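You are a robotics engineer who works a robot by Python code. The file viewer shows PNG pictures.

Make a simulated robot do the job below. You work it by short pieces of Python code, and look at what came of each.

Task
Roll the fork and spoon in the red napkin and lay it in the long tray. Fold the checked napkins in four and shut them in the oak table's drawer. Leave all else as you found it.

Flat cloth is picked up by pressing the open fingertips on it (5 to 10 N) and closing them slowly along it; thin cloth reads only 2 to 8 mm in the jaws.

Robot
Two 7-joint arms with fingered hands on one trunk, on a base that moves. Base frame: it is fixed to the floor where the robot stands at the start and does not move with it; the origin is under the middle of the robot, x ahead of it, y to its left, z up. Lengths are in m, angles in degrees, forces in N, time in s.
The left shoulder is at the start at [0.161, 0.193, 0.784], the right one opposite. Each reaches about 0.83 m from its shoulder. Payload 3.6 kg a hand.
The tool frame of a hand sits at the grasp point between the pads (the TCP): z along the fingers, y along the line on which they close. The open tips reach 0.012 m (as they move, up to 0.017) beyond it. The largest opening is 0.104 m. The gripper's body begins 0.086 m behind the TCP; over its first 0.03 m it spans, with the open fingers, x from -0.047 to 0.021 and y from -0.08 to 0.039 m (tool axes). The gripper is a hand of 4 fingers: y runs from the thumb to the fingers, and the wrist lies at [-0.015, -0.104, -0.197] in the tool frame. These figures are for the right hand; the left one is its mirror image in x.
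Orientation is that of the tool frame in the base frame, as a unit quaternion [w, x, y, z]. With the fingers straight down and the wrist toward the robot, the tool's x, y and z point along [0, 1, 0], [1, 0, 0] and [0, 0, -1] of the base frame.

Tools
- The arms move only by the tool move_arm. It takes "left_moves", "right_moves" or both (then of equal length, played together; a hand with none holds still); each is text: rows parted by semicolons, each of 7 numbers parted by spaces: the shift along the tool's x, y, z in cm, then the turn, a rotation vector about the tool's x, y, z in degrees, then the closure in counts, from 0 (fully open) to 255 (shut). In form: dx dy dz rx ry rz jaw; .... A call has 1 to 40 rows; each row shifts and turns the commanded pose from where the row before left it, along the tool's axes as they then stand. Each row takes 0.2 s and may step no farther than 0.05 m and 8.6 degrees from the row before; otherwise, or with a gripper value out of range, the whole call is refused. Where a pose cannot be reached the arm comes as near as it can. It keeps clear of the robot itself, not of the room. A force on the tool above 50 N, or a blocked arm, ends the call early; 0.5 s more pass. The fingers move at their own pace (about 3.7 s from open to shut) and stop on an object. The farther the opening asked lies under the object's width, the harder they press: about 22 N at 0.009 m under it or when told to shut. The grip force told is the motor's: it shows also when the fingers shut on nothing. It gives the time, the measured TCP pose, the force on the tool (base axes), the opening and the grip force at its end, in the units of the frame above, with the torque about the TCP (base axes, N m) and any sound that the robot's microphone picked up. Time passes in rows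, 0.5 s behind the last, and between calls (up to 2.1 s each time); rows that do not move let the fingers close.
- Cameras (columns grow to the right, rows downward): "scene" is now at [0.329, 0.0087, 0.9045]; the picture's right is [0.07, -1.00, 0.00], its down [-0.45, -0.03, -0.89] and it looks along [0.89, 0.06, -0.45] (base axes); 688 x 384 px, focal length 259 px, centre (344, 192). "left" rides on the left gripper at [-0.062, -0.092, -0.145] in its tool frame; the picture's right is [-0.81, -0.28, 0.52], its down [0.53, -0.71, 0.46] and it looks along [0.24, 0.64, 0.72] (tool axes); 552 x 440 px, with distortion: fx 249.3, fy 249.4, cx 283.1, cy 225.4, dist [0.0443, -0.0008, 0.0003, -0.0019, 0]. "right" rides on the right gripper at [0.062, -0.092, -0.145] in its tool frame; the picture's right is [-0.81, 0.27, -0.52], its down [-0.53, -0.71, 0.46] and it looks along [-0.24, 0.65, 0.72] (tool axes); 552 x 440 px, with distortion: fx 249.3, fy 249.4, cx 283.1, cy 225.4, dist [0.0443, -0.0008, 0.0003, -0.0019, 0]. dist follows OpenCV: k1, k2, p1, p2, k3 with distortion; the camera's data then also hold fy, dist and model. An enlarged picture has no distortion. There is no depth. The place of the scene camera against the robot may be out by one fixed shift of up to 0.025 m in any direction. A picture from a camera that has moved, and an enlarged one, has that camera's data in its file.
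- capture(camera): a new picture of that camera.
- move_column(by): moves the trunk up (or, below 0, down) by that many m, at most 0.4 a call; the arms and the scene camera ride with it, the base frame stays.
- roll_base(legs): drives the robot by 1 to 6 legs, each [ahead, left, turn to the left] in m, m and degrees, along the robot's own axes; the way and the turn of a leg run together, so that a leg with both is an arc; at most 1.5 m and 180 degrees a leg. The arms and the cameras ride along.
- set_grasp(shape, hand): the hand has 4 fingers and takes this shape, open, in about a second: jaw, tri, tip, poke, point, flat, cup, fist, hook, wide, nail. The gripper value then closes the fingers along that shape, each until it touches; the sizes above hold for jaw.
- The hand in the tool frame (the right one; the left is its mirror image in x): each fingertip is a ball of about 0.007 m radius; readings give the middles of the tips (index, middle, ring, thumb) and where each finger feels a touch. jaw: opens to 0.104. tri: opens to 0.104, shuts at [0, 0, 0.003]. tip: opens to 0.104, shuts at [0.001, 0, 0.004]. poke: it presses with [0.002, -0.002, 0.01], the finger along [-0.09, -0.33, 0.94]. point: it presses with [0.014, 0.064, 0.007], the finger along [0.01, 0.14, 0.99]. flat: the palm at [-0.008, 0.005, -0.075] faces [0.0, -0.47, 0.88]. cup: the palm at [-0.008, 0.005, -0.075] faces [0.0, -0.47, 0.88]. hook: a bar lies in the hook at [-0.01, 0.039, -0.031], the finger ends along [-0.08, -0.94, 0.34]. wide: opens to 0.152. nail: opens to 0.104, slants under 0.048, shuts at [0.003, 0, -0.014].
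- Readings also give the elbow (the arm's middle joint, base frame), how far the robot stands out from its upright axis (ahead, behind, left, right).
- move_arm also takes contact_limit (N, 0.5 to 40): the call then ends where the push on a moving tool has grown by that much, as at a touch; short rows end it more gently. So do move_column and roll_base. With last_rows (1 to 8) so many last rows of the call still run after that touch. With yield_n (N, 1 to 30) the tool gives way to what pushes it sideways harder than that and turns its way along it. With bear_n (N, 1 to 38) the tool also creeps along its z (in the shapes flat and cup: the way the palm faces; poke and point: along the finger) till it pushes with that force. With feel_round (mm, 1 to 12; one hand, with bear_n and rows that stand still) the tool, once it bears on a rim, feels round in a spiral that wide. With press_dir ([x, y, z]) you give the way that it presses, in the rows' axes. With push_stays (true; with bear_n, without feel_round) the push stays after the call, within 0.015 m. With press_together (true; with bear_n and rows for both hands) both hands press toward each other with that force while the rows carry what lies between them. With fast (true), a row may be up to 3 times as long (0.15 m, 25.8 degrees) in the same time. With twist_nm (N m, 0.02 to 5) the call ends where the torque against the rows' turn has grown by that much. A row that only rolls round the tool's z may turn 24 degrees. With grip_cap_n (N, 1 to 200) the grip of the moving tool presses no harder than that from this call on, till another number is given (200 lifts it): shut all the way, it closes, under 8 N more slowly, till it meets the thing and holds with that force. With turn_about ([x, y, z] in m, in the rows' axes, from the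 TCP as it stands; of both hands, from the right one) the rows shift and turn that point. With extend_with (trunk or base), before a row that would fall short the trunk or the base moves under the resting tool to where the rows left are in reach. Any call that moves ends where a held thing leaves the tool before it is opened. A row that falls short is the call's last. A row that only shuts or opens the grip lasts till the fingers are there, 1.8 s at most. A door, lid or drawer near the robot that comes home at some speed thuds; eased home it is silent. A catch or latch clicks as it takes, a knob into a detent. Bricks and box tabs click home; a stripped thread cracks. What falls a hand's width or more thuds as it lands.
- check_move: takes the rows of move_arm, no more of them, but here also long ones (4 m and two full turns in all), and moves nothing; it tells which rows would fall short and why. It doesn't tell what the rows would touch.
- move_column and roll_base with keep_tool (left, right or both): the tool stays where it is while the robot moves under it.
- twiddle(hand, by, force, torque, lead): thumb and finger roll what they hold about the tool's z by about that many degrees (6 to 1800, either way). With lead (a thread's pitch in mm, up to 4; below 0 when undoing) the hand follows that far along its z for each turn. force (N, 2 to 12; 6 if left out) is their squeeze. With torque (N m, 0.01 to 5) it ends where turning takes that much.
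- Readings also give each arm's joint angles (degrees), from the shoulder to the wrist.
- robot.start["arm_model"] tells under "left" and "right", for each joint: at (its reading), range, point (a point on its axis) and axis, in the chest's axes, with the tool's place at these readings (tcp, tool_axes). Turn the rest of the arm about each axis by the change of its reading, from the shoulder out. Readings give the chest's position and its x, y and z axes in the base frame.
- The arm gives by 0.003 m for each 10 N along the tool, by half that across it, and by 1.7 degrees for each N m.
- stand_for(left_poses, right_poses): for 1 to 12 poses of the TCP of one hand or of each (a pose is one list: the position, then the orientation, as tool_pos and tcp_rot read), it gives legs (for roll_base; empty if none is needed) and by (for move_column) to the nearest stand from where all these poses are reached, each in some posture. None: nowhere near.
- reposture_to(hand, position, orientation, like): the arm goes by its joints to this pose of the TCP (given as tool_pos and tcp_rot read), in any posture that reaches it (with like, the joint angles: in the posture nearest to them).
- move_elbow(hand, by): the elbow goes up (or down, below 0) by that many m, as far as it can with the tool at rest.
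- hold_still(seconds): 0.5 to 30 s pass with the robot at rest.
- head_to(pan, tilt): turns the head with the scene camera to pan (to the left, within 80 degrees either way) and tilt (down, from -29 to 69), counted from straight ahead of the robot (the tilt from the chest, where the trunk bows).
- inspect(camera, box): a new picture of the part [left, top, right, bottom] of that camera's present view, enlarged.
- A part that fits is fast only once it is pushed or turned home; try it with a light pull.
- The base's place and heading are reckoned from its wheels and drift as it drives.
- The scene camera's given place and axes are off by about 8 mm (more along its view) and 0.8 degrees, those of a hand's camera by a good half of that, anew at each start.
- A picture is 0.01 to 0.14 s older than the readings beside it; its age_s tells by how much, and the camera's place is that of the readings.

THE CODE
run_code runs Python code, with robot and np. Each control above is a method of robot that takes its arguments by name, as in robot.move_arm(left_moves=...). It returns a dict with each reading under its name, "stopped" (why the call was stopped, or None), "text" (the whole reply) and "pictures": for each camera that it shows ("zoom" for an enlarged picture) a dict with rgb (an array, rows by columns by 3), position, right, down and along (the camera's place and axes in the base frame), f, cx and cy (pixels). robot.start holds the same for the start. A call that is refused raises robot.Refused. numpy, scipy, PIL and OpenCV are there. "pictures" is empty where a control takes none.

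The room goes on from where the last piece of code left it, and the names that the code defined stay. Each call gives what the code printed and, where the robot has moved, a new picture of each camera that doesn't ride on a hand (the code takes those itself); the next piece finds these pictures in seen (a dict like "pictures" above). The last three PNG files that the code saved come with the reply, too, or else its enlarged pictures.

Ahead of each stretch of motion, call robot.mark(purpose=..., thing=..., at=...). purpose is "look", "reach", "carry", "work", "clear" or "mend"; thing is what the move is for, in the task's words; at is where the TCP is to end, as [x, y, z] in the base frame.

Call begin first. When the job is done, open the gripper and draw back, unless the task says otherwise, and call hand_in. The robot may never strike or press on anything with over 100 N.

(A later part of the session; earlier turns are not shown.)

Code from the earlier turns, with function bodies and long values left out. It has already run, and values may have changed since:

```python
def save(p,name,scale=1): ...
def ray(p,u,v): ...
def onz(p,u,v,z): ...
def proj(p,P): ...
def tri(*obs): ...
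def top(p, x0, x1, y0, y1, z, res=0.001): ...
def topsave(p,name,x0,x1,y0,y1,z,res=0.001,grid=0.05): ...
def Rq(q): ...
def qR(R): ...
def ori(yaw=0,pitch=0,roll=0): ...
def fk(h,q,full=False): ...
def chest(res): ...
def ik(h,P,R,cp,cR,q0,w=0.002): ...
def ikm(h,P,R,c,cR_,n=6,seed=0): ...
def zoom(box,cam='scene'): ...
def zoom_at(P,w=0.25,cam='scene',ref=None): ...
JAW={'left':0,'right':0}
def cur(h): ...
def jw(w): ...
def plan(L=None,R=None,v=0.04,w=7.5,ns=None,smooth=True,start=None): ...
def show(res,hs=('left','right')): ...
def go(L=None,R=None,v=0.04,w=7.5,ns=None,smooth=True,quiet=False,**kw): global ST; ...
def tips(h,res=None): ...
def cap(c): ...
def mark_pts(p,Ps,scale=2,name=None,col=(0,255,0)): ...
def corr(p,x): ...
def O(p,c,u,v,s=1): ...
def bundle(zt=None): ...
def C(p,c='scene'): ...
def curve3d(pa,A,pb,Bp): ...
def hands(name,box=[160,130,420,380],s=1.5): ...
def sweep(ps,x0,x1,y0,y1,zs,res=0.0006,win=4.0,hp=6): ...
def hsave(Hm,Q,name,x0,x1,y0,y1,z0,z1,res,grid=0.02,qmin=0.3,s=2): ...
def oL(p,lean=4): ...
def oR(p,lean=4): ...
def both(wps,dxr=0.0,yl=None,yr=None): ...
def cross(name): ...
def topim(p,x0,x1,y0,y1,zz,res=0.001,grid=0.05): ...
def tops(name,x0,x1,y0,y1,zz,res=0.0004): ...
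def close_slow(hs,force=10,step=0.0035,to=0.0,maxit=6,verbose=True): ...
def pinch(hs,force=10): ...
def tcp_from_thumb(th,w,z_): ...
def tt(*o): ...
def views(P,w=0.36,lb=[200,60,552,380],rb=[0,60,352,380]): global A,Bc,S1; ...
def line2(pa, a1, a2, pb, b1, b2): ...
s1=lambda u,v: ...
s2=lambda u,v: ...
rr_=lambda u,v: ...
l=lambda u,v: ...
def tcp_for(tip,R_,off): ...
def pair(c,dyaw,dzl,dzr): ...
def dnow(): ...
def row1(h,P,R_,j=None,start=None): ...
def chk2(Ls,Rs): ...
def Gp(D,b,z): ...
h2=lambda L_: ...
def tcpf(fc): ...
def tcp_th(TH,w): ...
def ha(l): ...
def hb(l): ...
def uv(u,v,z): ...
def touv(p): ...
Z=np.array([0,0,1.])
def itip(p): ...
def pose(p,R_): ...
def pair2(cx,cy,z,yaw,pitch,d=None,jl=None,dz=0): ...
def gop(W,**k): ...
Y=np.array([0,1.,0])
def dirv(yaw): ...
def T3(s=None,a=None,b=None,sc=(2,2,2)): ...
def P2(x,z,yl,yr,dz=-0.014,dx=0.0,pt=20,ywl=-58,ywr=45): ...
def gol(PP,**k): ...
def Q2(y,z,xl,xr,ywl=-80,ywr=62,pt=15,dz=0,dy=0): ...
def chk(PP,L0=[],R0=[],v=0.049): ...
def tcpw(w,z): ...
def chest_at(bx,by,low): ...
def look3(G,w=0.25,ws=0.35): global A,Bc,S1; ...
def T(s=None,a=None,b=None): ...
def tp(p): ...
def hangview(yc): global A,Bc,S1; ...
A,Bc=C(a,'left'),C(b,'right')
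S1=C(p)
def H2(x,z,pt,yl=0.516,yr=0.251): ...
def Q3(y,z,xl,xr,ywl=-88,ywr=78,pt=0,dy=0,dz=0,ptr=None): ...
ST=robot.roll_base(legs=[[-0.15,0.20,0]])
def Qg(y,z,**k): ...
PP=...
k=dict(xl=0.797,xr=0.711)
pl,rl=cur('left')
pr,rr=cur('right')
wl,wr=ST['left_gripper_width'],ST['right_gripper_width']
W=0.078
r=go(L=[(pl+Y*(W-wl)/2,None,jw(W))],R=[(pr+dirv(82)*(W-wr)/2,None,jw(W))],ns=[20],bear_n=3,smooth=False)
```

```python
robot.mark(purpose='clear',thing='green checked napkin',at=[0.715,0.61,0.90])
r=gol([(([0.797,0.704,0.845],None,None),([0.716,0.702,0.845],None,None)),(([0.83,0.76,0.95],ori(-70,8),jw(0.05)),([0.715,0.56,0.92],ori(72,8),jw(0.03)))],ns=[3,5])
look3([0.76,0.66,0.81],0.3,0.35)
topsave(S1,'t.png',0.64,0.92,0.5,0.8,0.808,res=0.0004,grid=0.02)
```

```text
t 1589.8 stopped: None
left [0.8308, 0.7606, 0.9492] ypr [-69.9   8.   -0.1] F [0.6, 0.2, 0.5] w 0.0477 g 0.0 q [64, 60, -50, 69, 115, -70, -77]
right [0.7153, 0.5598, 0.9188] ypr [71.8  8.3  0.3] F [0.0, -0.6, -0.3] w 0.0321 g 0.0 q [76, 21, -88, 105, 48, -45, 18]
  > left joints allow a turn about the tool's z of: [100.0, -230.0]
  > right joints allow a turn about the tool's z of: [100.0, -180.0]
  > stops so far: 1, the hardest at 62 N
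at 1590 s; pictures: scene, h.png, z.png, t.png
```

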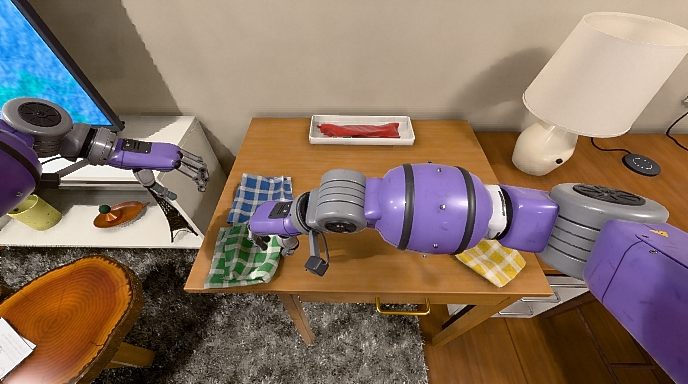

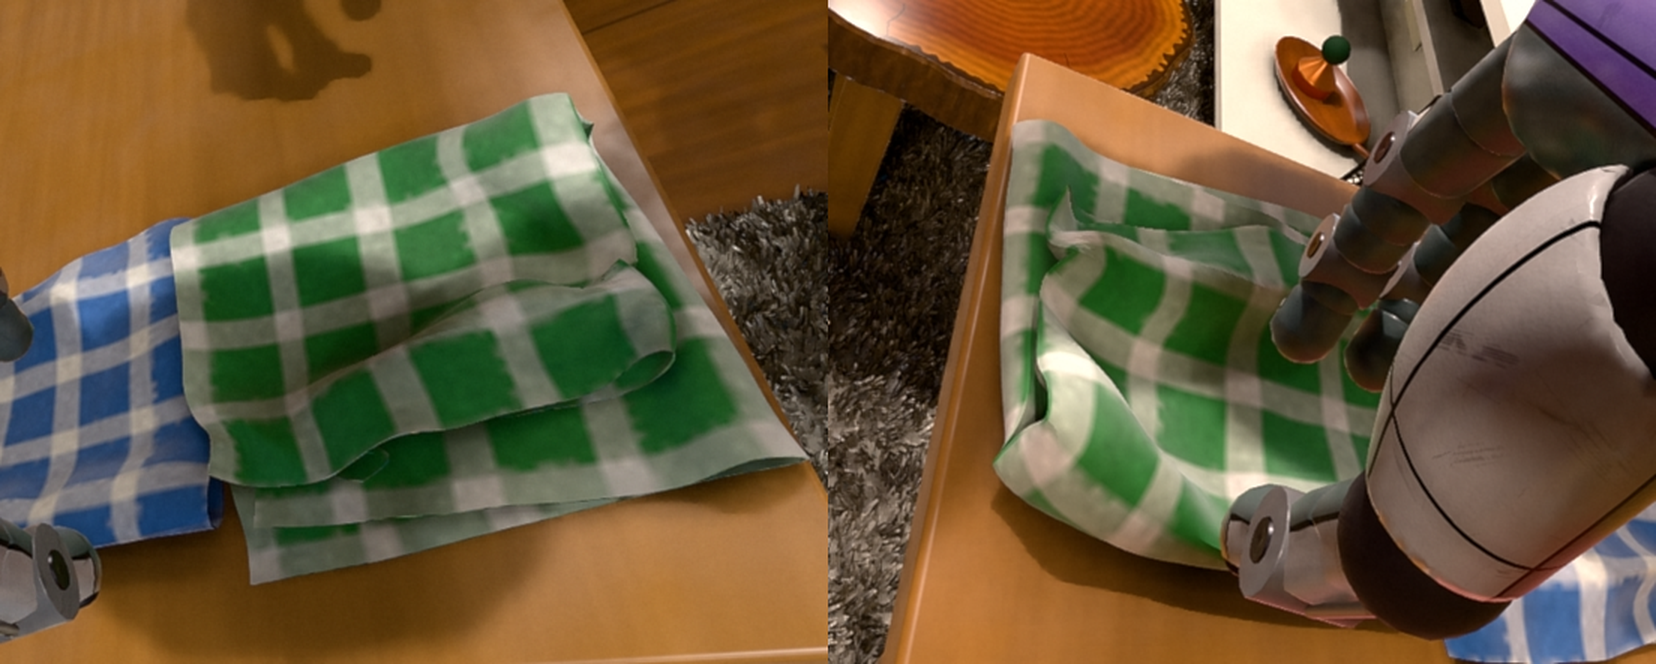

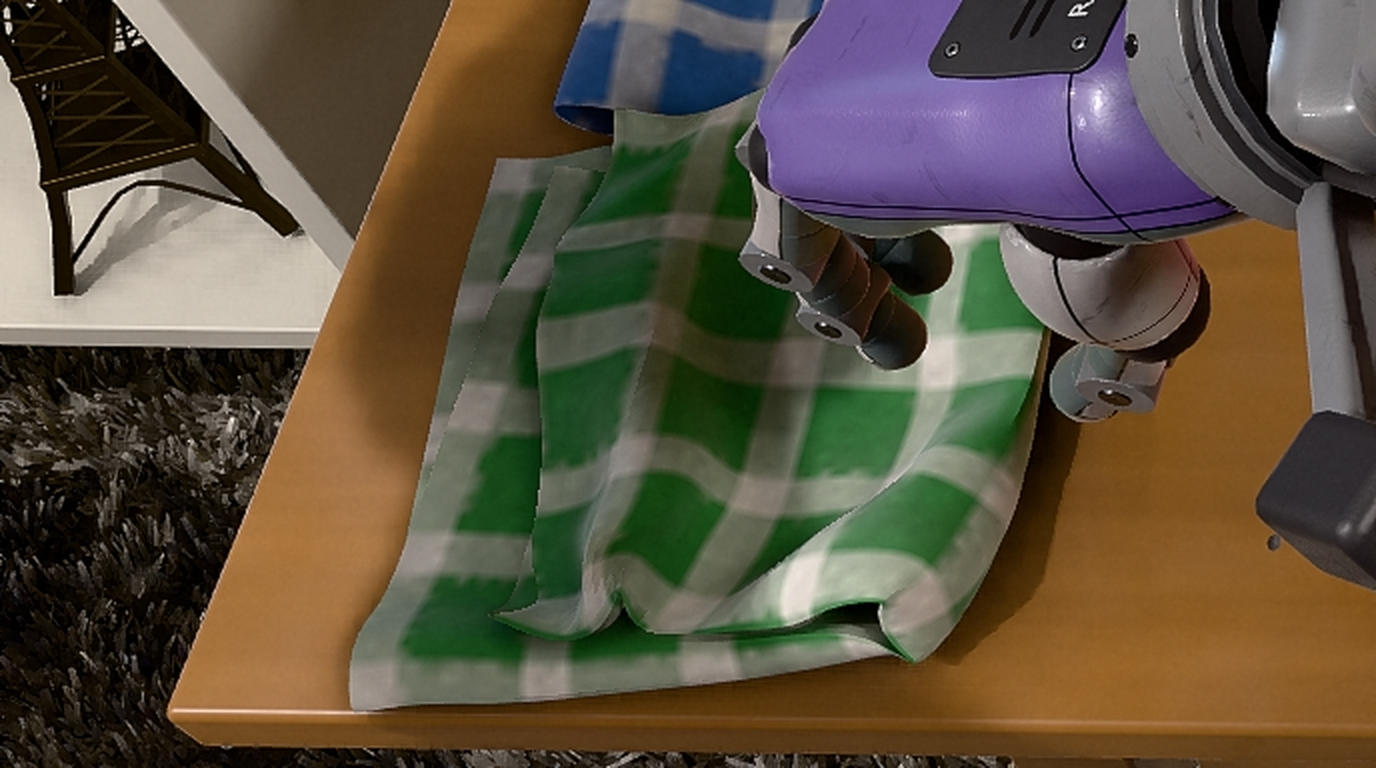

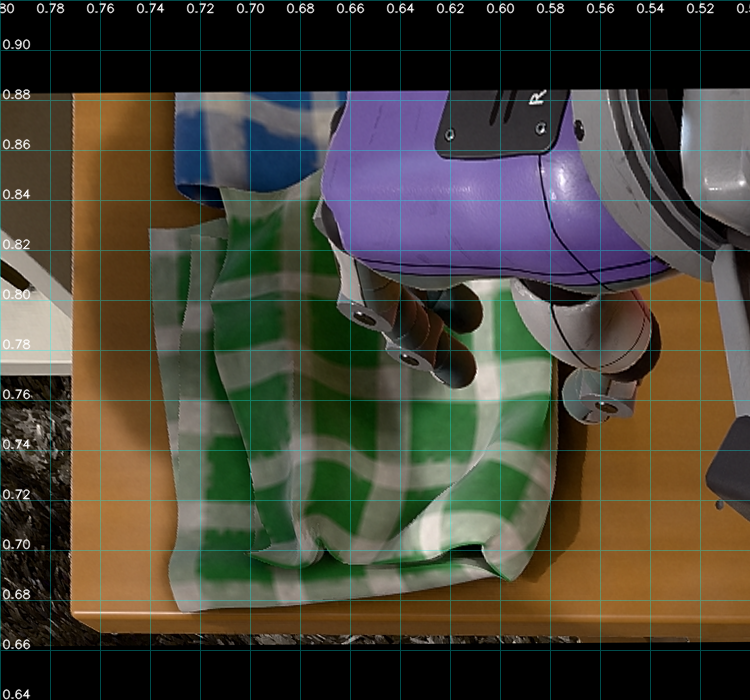

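```python
yw=88; th=np.array([0.722,0.632]); w0,W=0.012,0.08
def ir(w,z): 
    p=np.array([th[0],th[1],z])+dirv(yw)*(w/2+0.0075); return p
R0=[(ir(w0,0.85)-Y*0.015,ori(yw-4,4),jw(w0)),(ir(w0,0.8185),ori(yw,2),jw(w0))]
m,e,n=plan(None,R0+[(ir(W,0.815),None,jw(W))],ns=[4,4,10]); t=robot.check_move(**m)['text']; print(t[:400])
if 'every row' in t[:30]:
    robot.mark(purpose='work',thing='green checked napkin',at=list(ir(W,0.815)))
    r=go(R=R0,ns=[4,4],quiet=True)
    r=go(R=[(None,None)],ns=[5],bear_n=3)
    pr,rr=cur('right')
    r=go(R=[(pr+dirv(yw)*(W-w0)/2,None,jw(W))],ns=[20],bear_n=3,smooth=False)
    print(tips('right'))
    look3([0.76,0.68,0.81],0.3,0.35)
```

```text
every row is in reach
right fingertips at the last pose, as now bent (base frame): [[0.718, 0.698, 0.812], [0.735, 0.701, 0.812], [0.752, 0.701, 0.815], [0.722, 0.658, 0.812]]
t 1593.0 stopped: None
right [0.7227, 0.6449, 0.8142] ypr [87.8  2.1 -0.2] F [-0.3, -1.2, 3.0] w 0.0115 g 0.1 q [72, -3, -93, 64, 73, -38, -23]
  > left_mean force: [0.45, 0.41, 0.62]
  > right_mean force: [-0.12, -0.89, 0.76]
  > right joints allow a turn about the tool's z of: [90.0, -40.0]
  > stops so far: 1, the hardest at 62 N
t 1597.5 stopped: None
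right [0.7232, 0.679, 0.8133] ypr [88.2  1.6 -0.1] F [0.2, -1.3, 3.8] w 0.0834 g 0.1 q [71, -11, -92, 54, 76, -39, -28]
  > right joints allow a turn about the tool's z of: [0.0, -20.0]
  > stops so far: 1, the hardest at 62 N
[[0.7185 0.7263 0.8107]
 [0.7358 0.7261 0.8112]
 [0.7527 0.7269 0.8143]
 [0.7218 0.6275 0.8088]]
at 1598 s; pictures: scene, h.png, z.png
```

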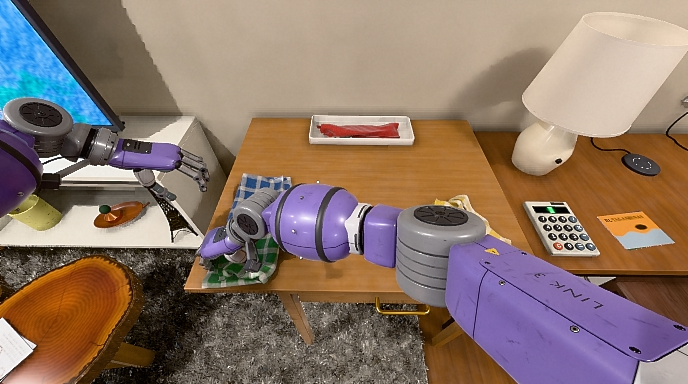

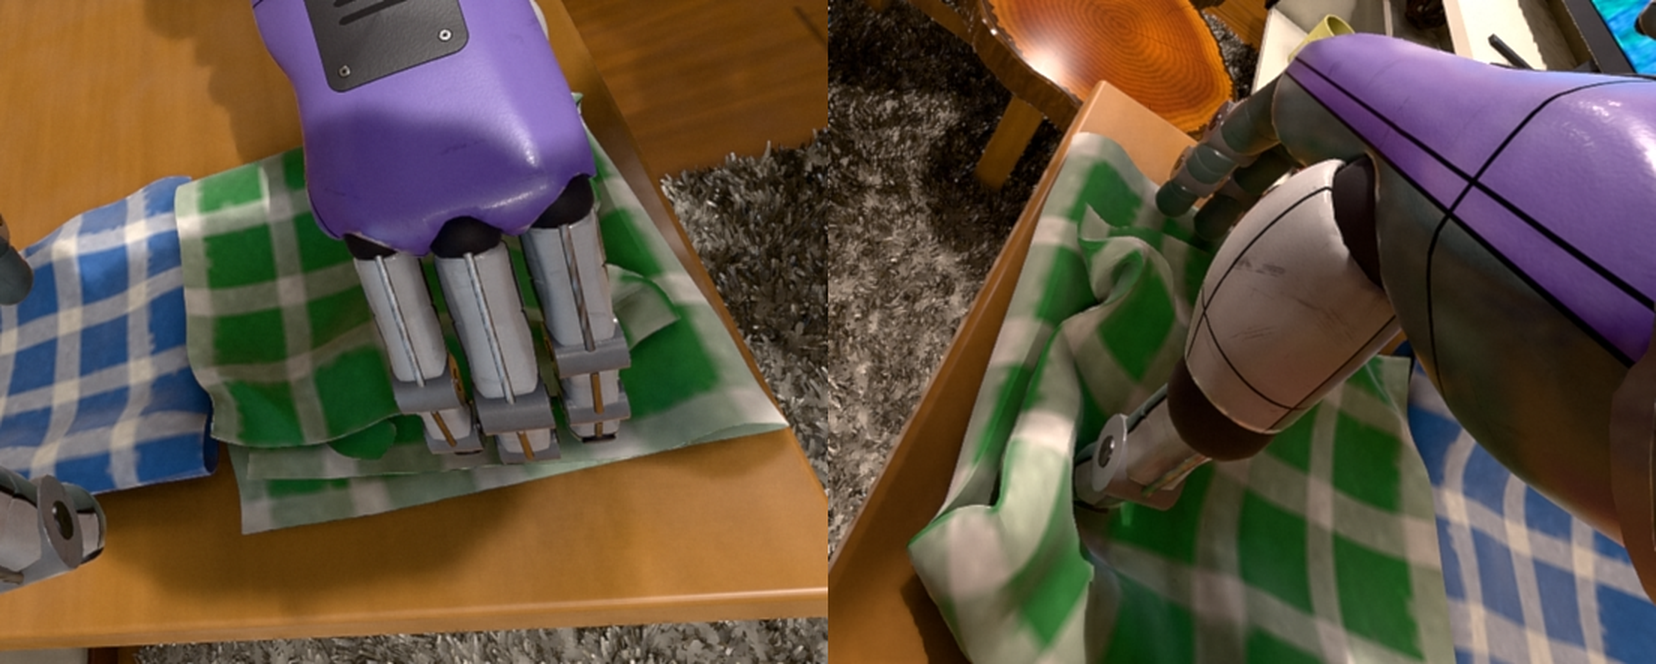

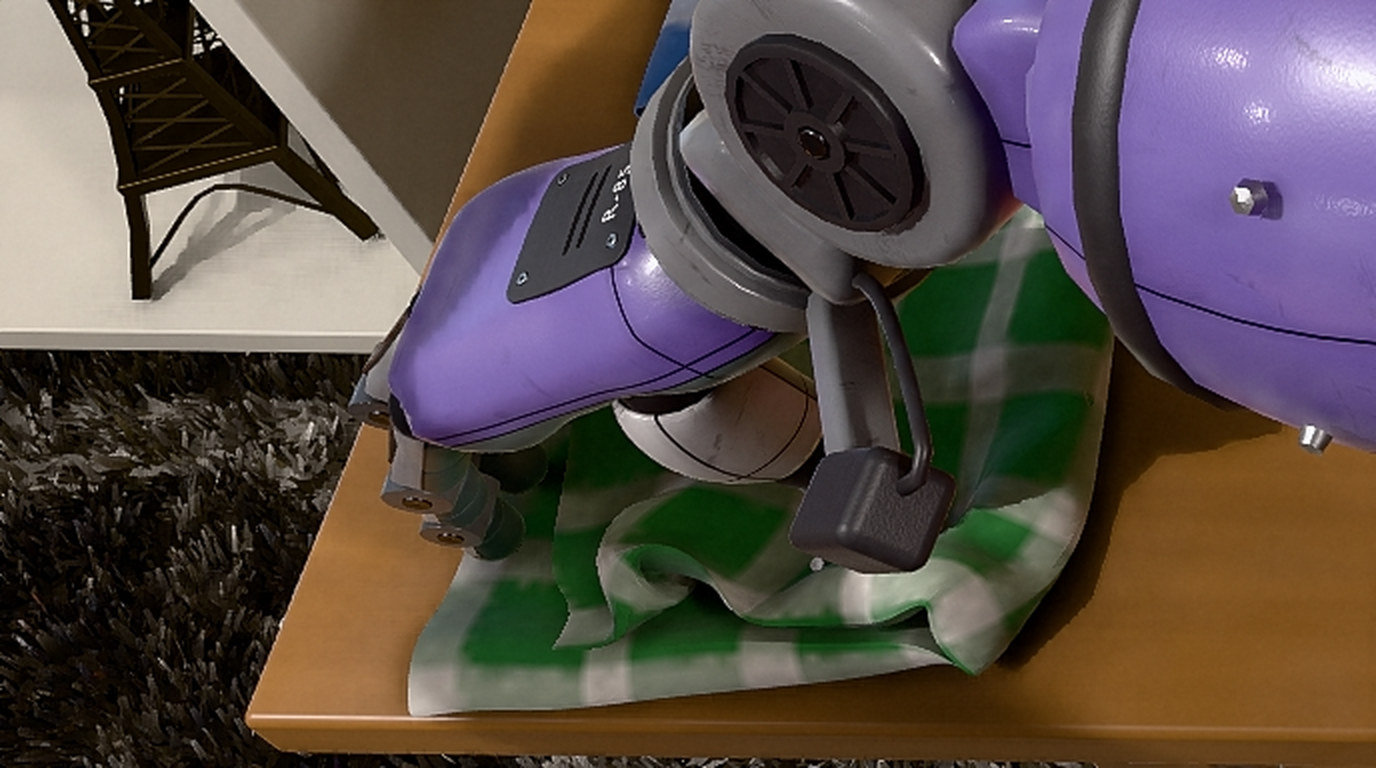

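```python
robot.mark(purpose='clear',thing='green checked napkin',at=[0.72,0.56,0.92])
r=go(R=[([0.723,0.677,0.85],None,None),([0.72,0.54,0.92],ori(70,8),jw(0.03))],ns=[3,5])
look3([0.76,0.66,0.81],0.3,0.3)
topsave(S1,'t.png',0.64,0.92,0.5,0.8,0.808,res=0.0004,grid=0.02)
```

```text
t 1599.6 stopped: None
right [0.7196, 0.5389, 0.9191] ypr [69.7  8.4 -0. ] F [-0.1, -1.0, -0.4] w 0.0328 g 1.6 q [74, 24, -86, 108, 46, -46, 18]
  > right joints allow a turn about the tool's z of: [100.0, -180.0]
  > stops so far: 1, the hardest at 62 N
at 1600 s; pictures: scene, h.png, z.png, t.png
```

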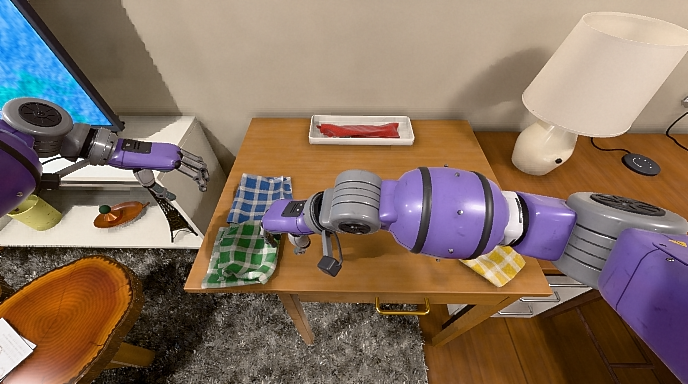

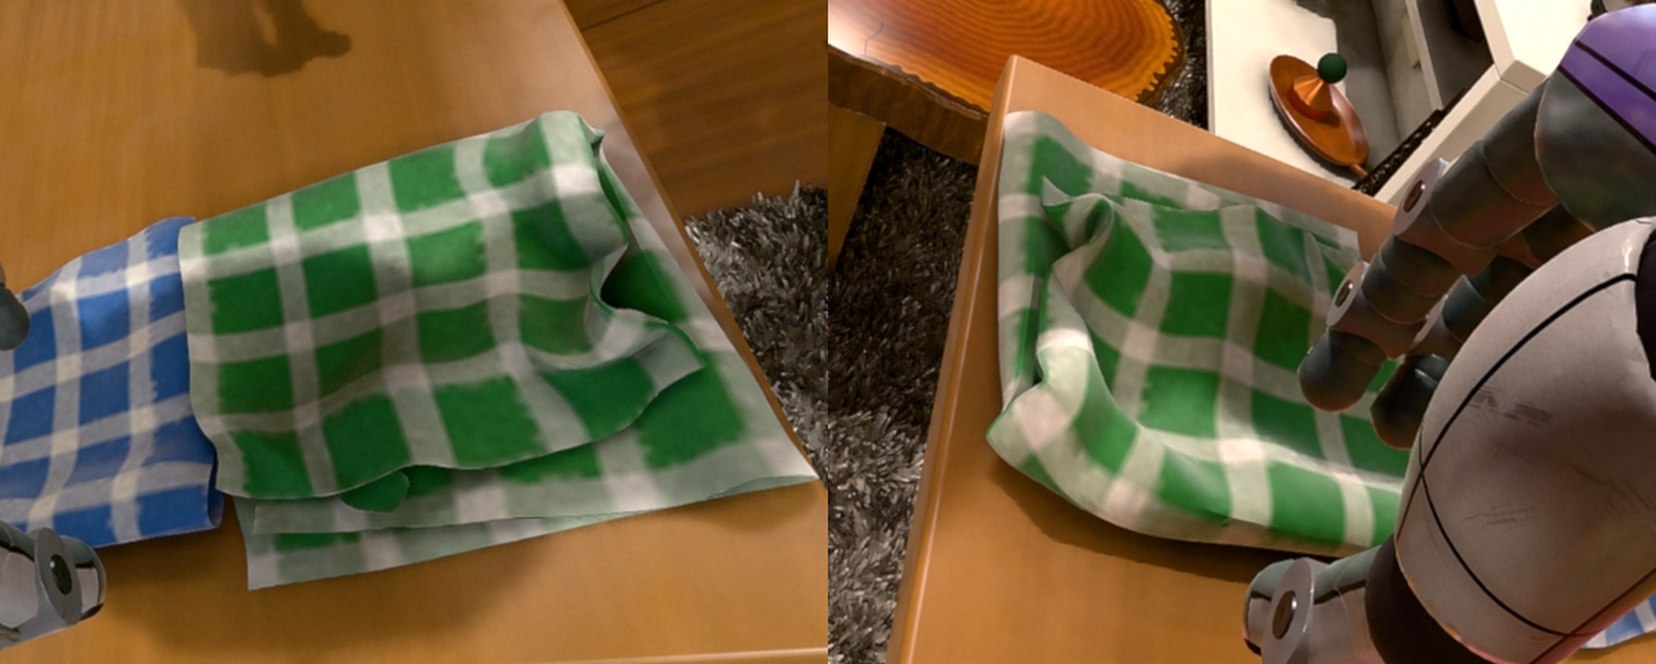

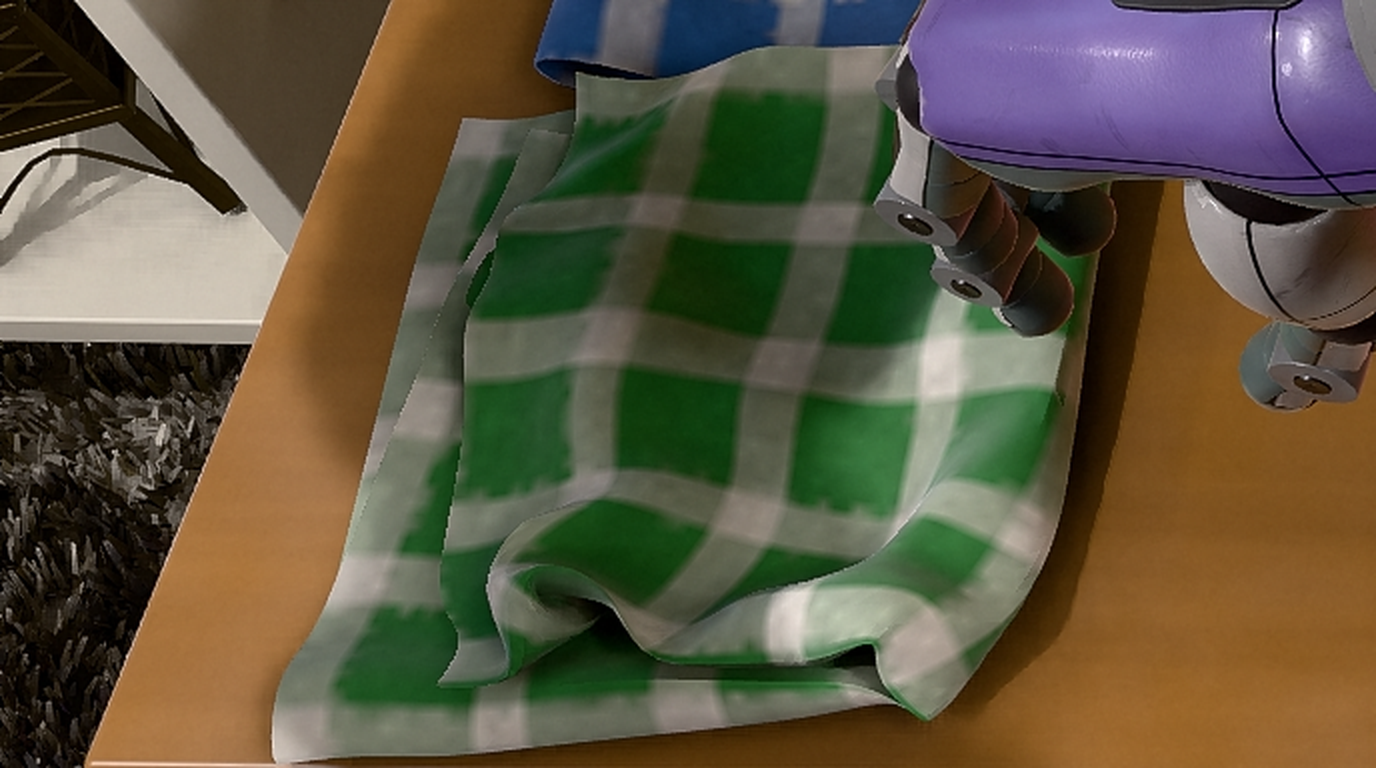

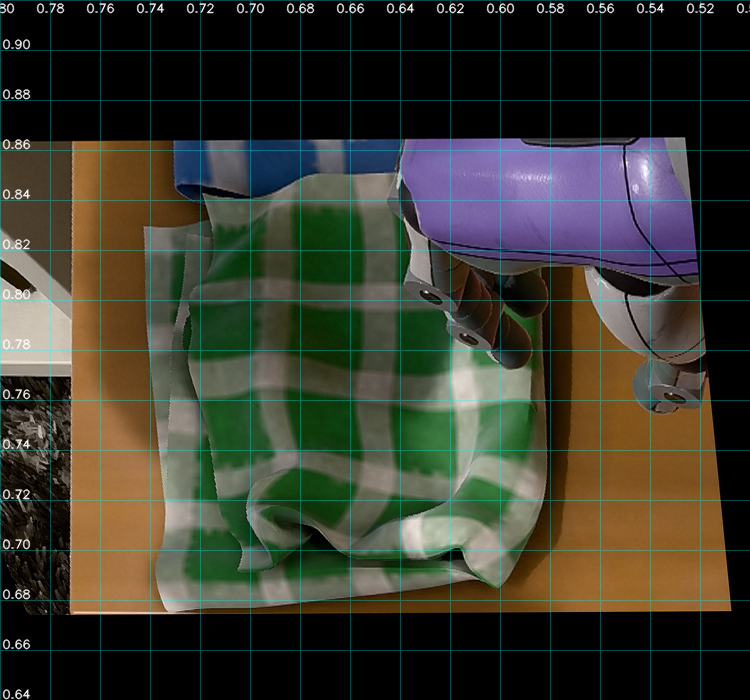

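```python
print('tip',T(s=(440,685),a=(703,369),b=(1045,177)))
print('tip sb',T(s=(440,685),b=(1045,177)),T(s=(440,685),a=(703,369)))
print('pleat top',T(s=(540,566),a=(592,290),b=(1108,200)))
print('lower corner',T(s=(278,762),a=(815,481),b=(1005,120)))
print('closed corner',T(s=(928,719),b=(987,437)))
print('fold hump',T(s=(800,600),a=(575,178),b=(1062,338)))
print('hem', onz(S1,445,560,0.809), onz(A,640,415,0.809), onz(A,665,370,0.81))
```

```text
tip ([0.6903, 0.7022, 0.812], [0.0004, 0.0006, 0.0003])
tip sb ([0.6898, 0.7019, 0.8126], [0.0001, 0.0001]) ([0.6904, 0.7021, 0.8117], [0.0004, 0.0004])
pleat top ([0.7076, 0.6803, 0.8313], [0.0005, 0.0021, 0.0022])
lower corner ([0.6773, 0.735, 0.8019], [0.0004, 0.0012, 0.0011])
closed corner ([0.6837, 0.6001, 0.8097], [0.0005, 0.0005])
fold hump ([0.7005, 0.6283, 0.8233], [0.0033, 0.0005, 0.0033])
hem [0.6086 0.5924 0.809 ] [0.669  0.7736 0.809 ] [0.6571 0.7603 0.81  ]
at 1600 s; pictures: none, as the robot has not moved
```

```python
yw=-72; thb=np.array([0.7005,0.7035]); w0,W=0.046,0.076
Rl=ori(yw,1.0)
p0=np.array([thb[0],thb[1],0.8195])+dirv(yw)*(w0/2+0.0075)
robot.mark(purpose='reach',thing='green checked napkin',at=list(p0))
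r=gol([((p0+[0.02,0.015,0.06],ori(yw,4),jw(w0)),([0.74,0.38,0.95],ori(45,10),jw(0.042))),((p0+[0,0.002,0.022],Rl,None),([0.75,0.30,0.96],ori(30,10),None))],ns=[6,3])
print(tips('left'))
look3([0.71,0.68,0.815],0.2,0.25)
```

```text
t 1601.9 stopped: None
left [0.7093, 0.6767, 0.8419] ypr [-71.9   0.8  -0.4] F [0.6, 0.1, 0.9] w 0.0468 g 0.1 q [45, 68, -57, 100, 100, -45, -62]
right [0.751, 0.3003, 0.9602] ypr [30.5  9.8 -0.2] F [0.2, -0.9, -0.1] w 0.0407 g 0.0 q [63, 63, -71, 132, 29, -52, 49]
  > left joints allow a turn about the tool's z of: [150.0, -20.0]
  > right joints allow a turn about the tool's z of: [70.0, -230.0]
  > stops so far: 1, the hardest at 62 N
[[0.7138 0.6468 0.8387]
 [0.7295 0.6511 0.8386]
 [0.7436 0.6554 0.8409]
 [0.6995 0.7069 0.8386]]
at 1602 s; pictures: scene, h.png, z.png
```

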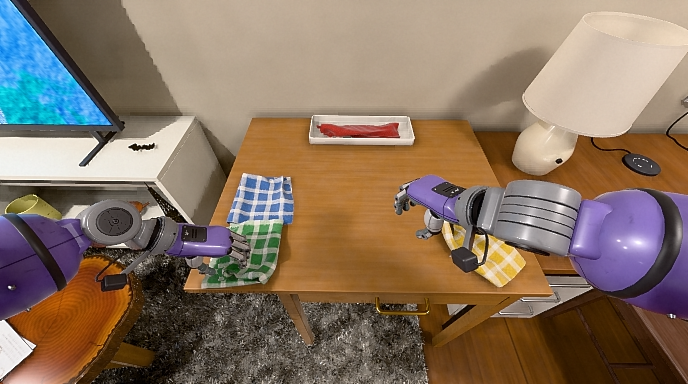

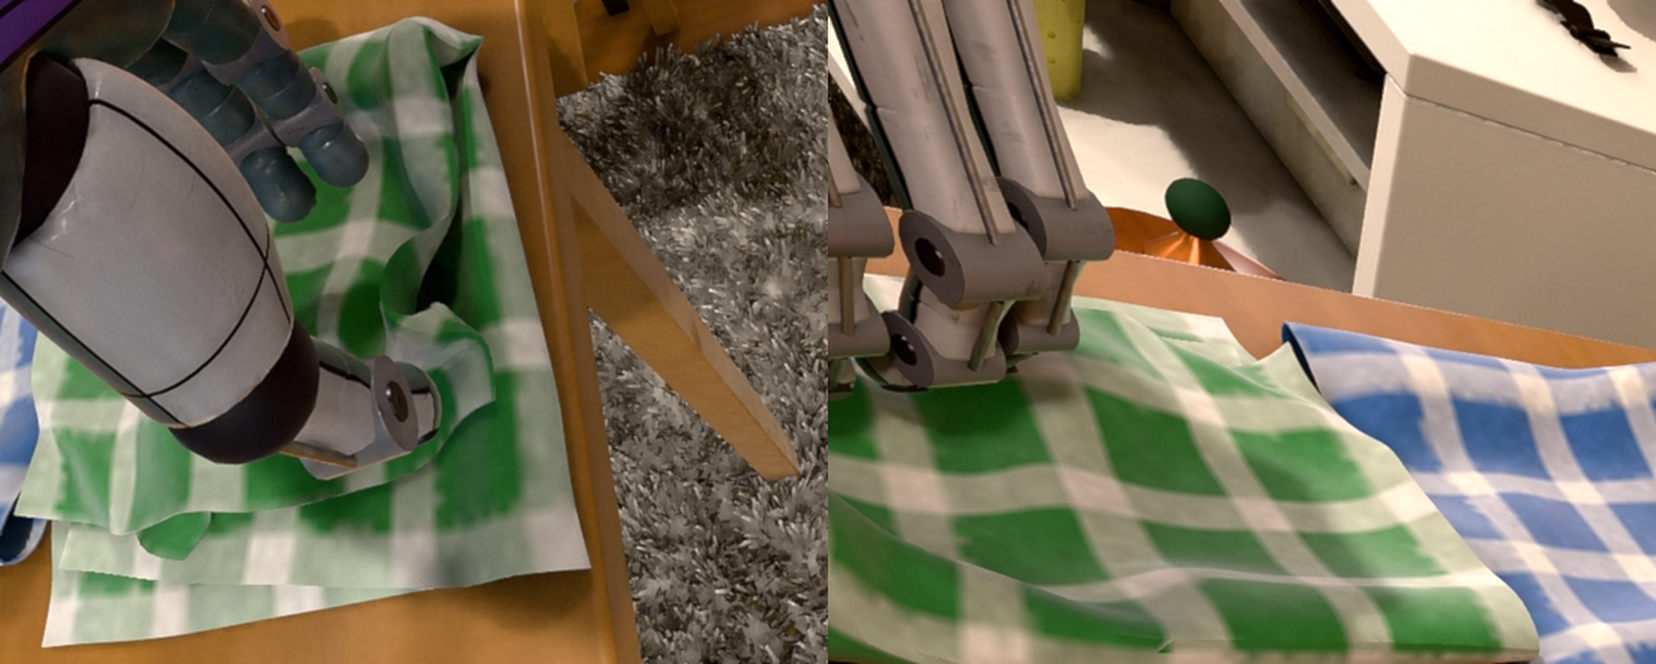

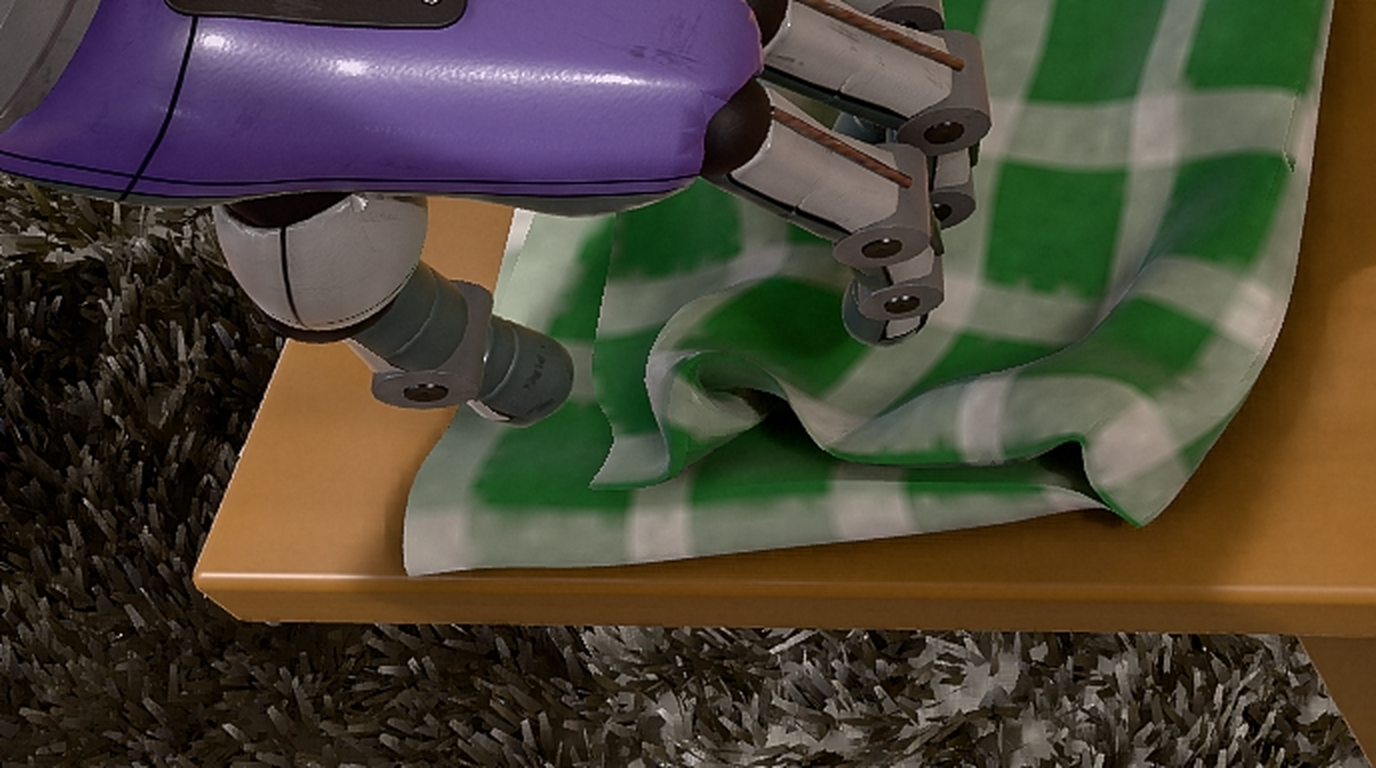

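```python
p1=np.array([0.7015,0.696,0.816])+dirv(yw)*(w0/2+0.0075)
robot.mark(purpose='work',thing='green checked napkin',at=list(p1-dirv(yw)*0.015))
r=go(L=[(p1+[0,0.005,0.008],None),(p1,None)],ns=[3,2],quiet=True)
r=go(L=[(None,None)],ns=[6],bear_n=4)
print(tips('left'))
pl,rl=cur('left')
r=go(L=[(pl-dirv(yw)*(W-w0)/2,None,jw(W))],ns=[12],bear_n=4,smooth=False)
print(tips('left'))
look3([0.71,0.68,0.815],0.2,0.25)
```

```text
t 1604.8 stopped: None
left [0.7114, 0.667, 0.8138] ypr [-71.9   0.6  -0.3] F [0.2, 0.4, 4.3] w 0.0461 g 0.1 q [44, 64, -58, 97, 98, -43, -63]
  > left_mean force: [0.3, 0.51, 3.19]
  > right_mean force: [0.14, -0.66, 0.01]
  > left joints allow a turn about the tool's z of: [150.0, -20.0]
  > stops so far: 1, the hardest at 62 N
[[0.7159 0.6371 0.8106]
 [0.7316 0.6414 0.8105]
 [0.7457 0.6457 0.8128]
 [0.7018 0.6968 0.811 ]]
t 1607.7 stopped: None
left [0.7072, 0.6811, 0.8125] ypr [-72.1   0.9  -0.3] F [0.0, 0.4, 3.3] w 0.0762 g 0.0 q [42, 65, -57, 96, 101, -43, -67]
  > left joints allow a turn about the tool's z of: [150.0, -20.0]
  > stops so far: 1, the hardest at 62 N
[[0.7154 0.6361 0.8094]
 [0.7322 0.6384 0.8093]
 [0.7484 0.646  0.8121]
 [0.6927 0.7254 0.8088]]
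at 1608 s; pictures: scene, h.png, z.png
```

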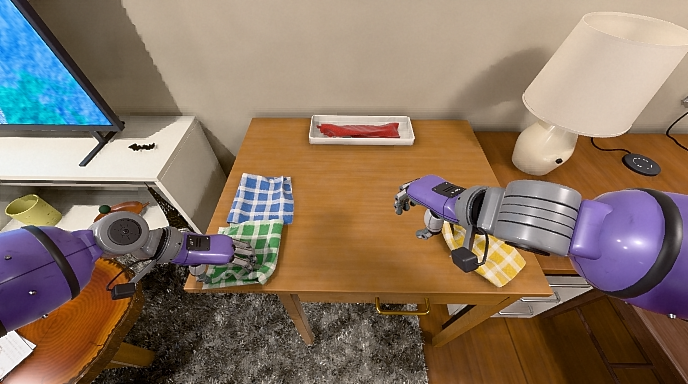

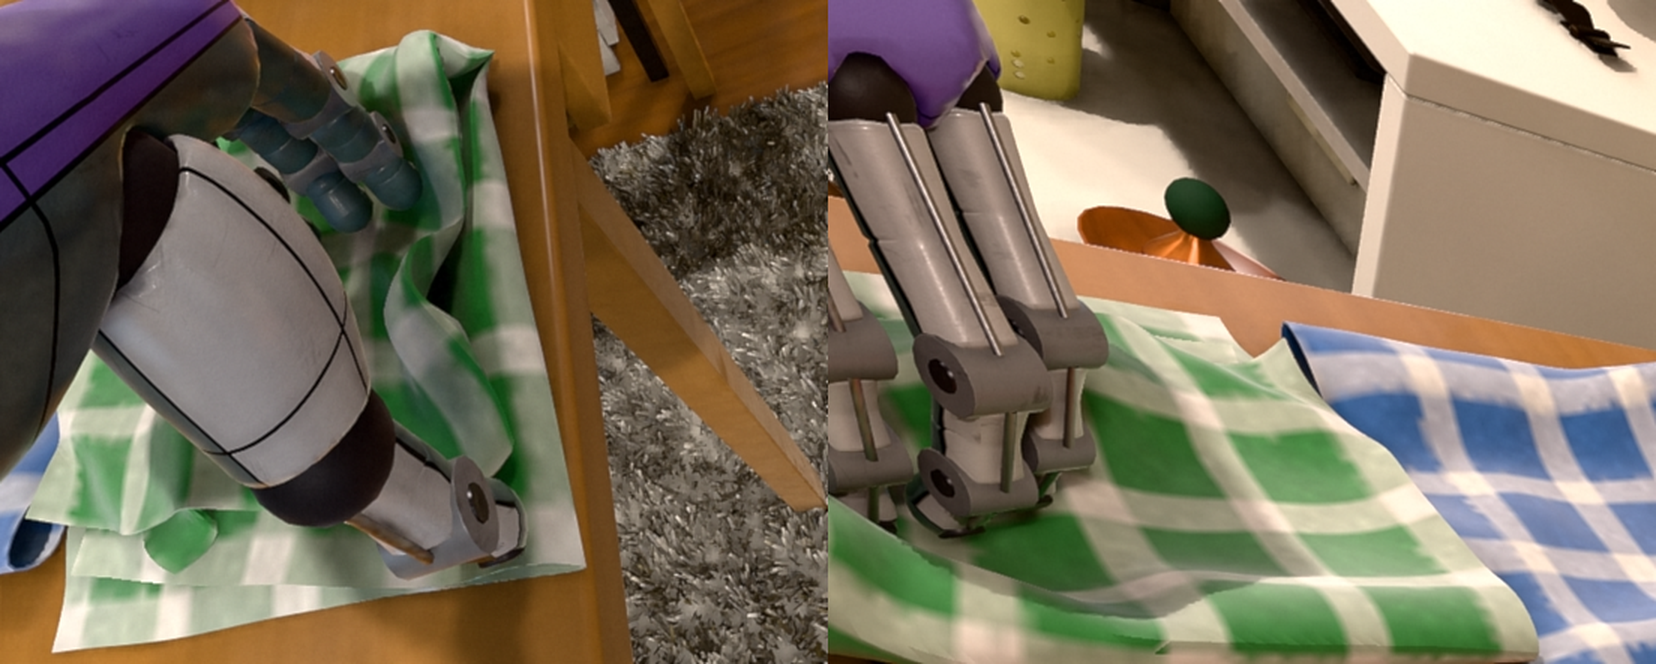

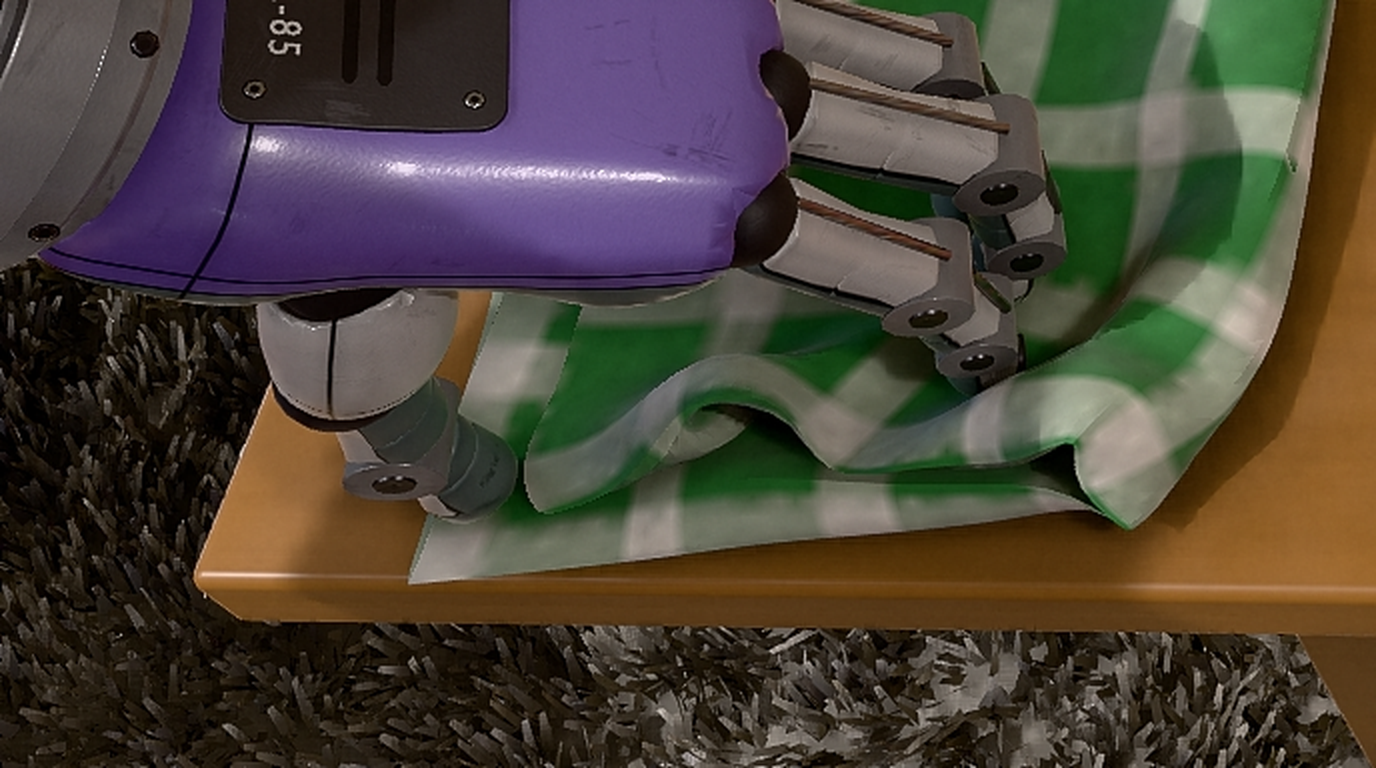

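```python
robot.mark(purpose='clear',thing='green checked napkin',at=[0.76,0.68,0.97])
pl,rl=cur('left')
r=gol([((pl+Z*0.04,None,None),([0.74,0.25,0.97],ori(25,10),None)),(([0.76,0.66,0.97],ori(-50,10),jw(0.042)),([0.70,0.14,1.0],ori(20,12),None))],ns=[3,4])
p=zoom_at([0.84,0.65,0.805],0.5); S1=C(p); topsave(S1,'t0.png',0.64,1.06,0.5,0.8,0.808,res=0.0005,grid=0.05)
robot.mark(purpose='reach',thing='yellow checked napkin',at=[0.91,0.46,0.97])
ST=robot.roll_base(legs=[[0.14,-0.21,0]]); show(ST,['left','right'])
print({k:ST[k] for k in ST if 'base' in k})
look3([0.83,0.11,0.81],0.4,0.45)
```

```text
t 1610.4 stopped: None
left [0.7594, 0.6598, 0.9691] ypr [-50.1  10.    0.3] F [0.6, 0.2, 0.5] w 0.0413 g 0.2 q [48, 77, -49, 115, 92, -36, -26]
right [0.6998, 0.141, 0.9998] ypr [19.8 12.2  0.3] F [0.1, -0.7, -0.2] w 0.0407 g 0.1 q [55, 100, -68, 139, 27, -26, 60]
  > left joints allow a turn about the tool's z of: [170.0, -10.0]
  > right joints allow a turn about the tool's z of: [10.0, -10.0]
  > stops so far: 1, the hardest at 62 N
t 1613.0 stopped: None
left [0.9015, 0.4477, 0.9692] ypr [-50.   10.1   0.3] F [0.3, 0.3, 0.9] w 0.0414 g 0.1 q [48, 77, -49, 116, 92, -36, -26]
right [0.843, -0.0711, 1.0001] ypr [19.9 12.2  0.3] F [0.1, -1.2, 0.0] w 0.0407 g 0.0 q [55, 100, -68, 139, 27, -26, 60]
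  > stops so far: 1, the hardest at 62 N
{}
at 1613 s; pictures: scene, t0.png, h.png, z.png
```

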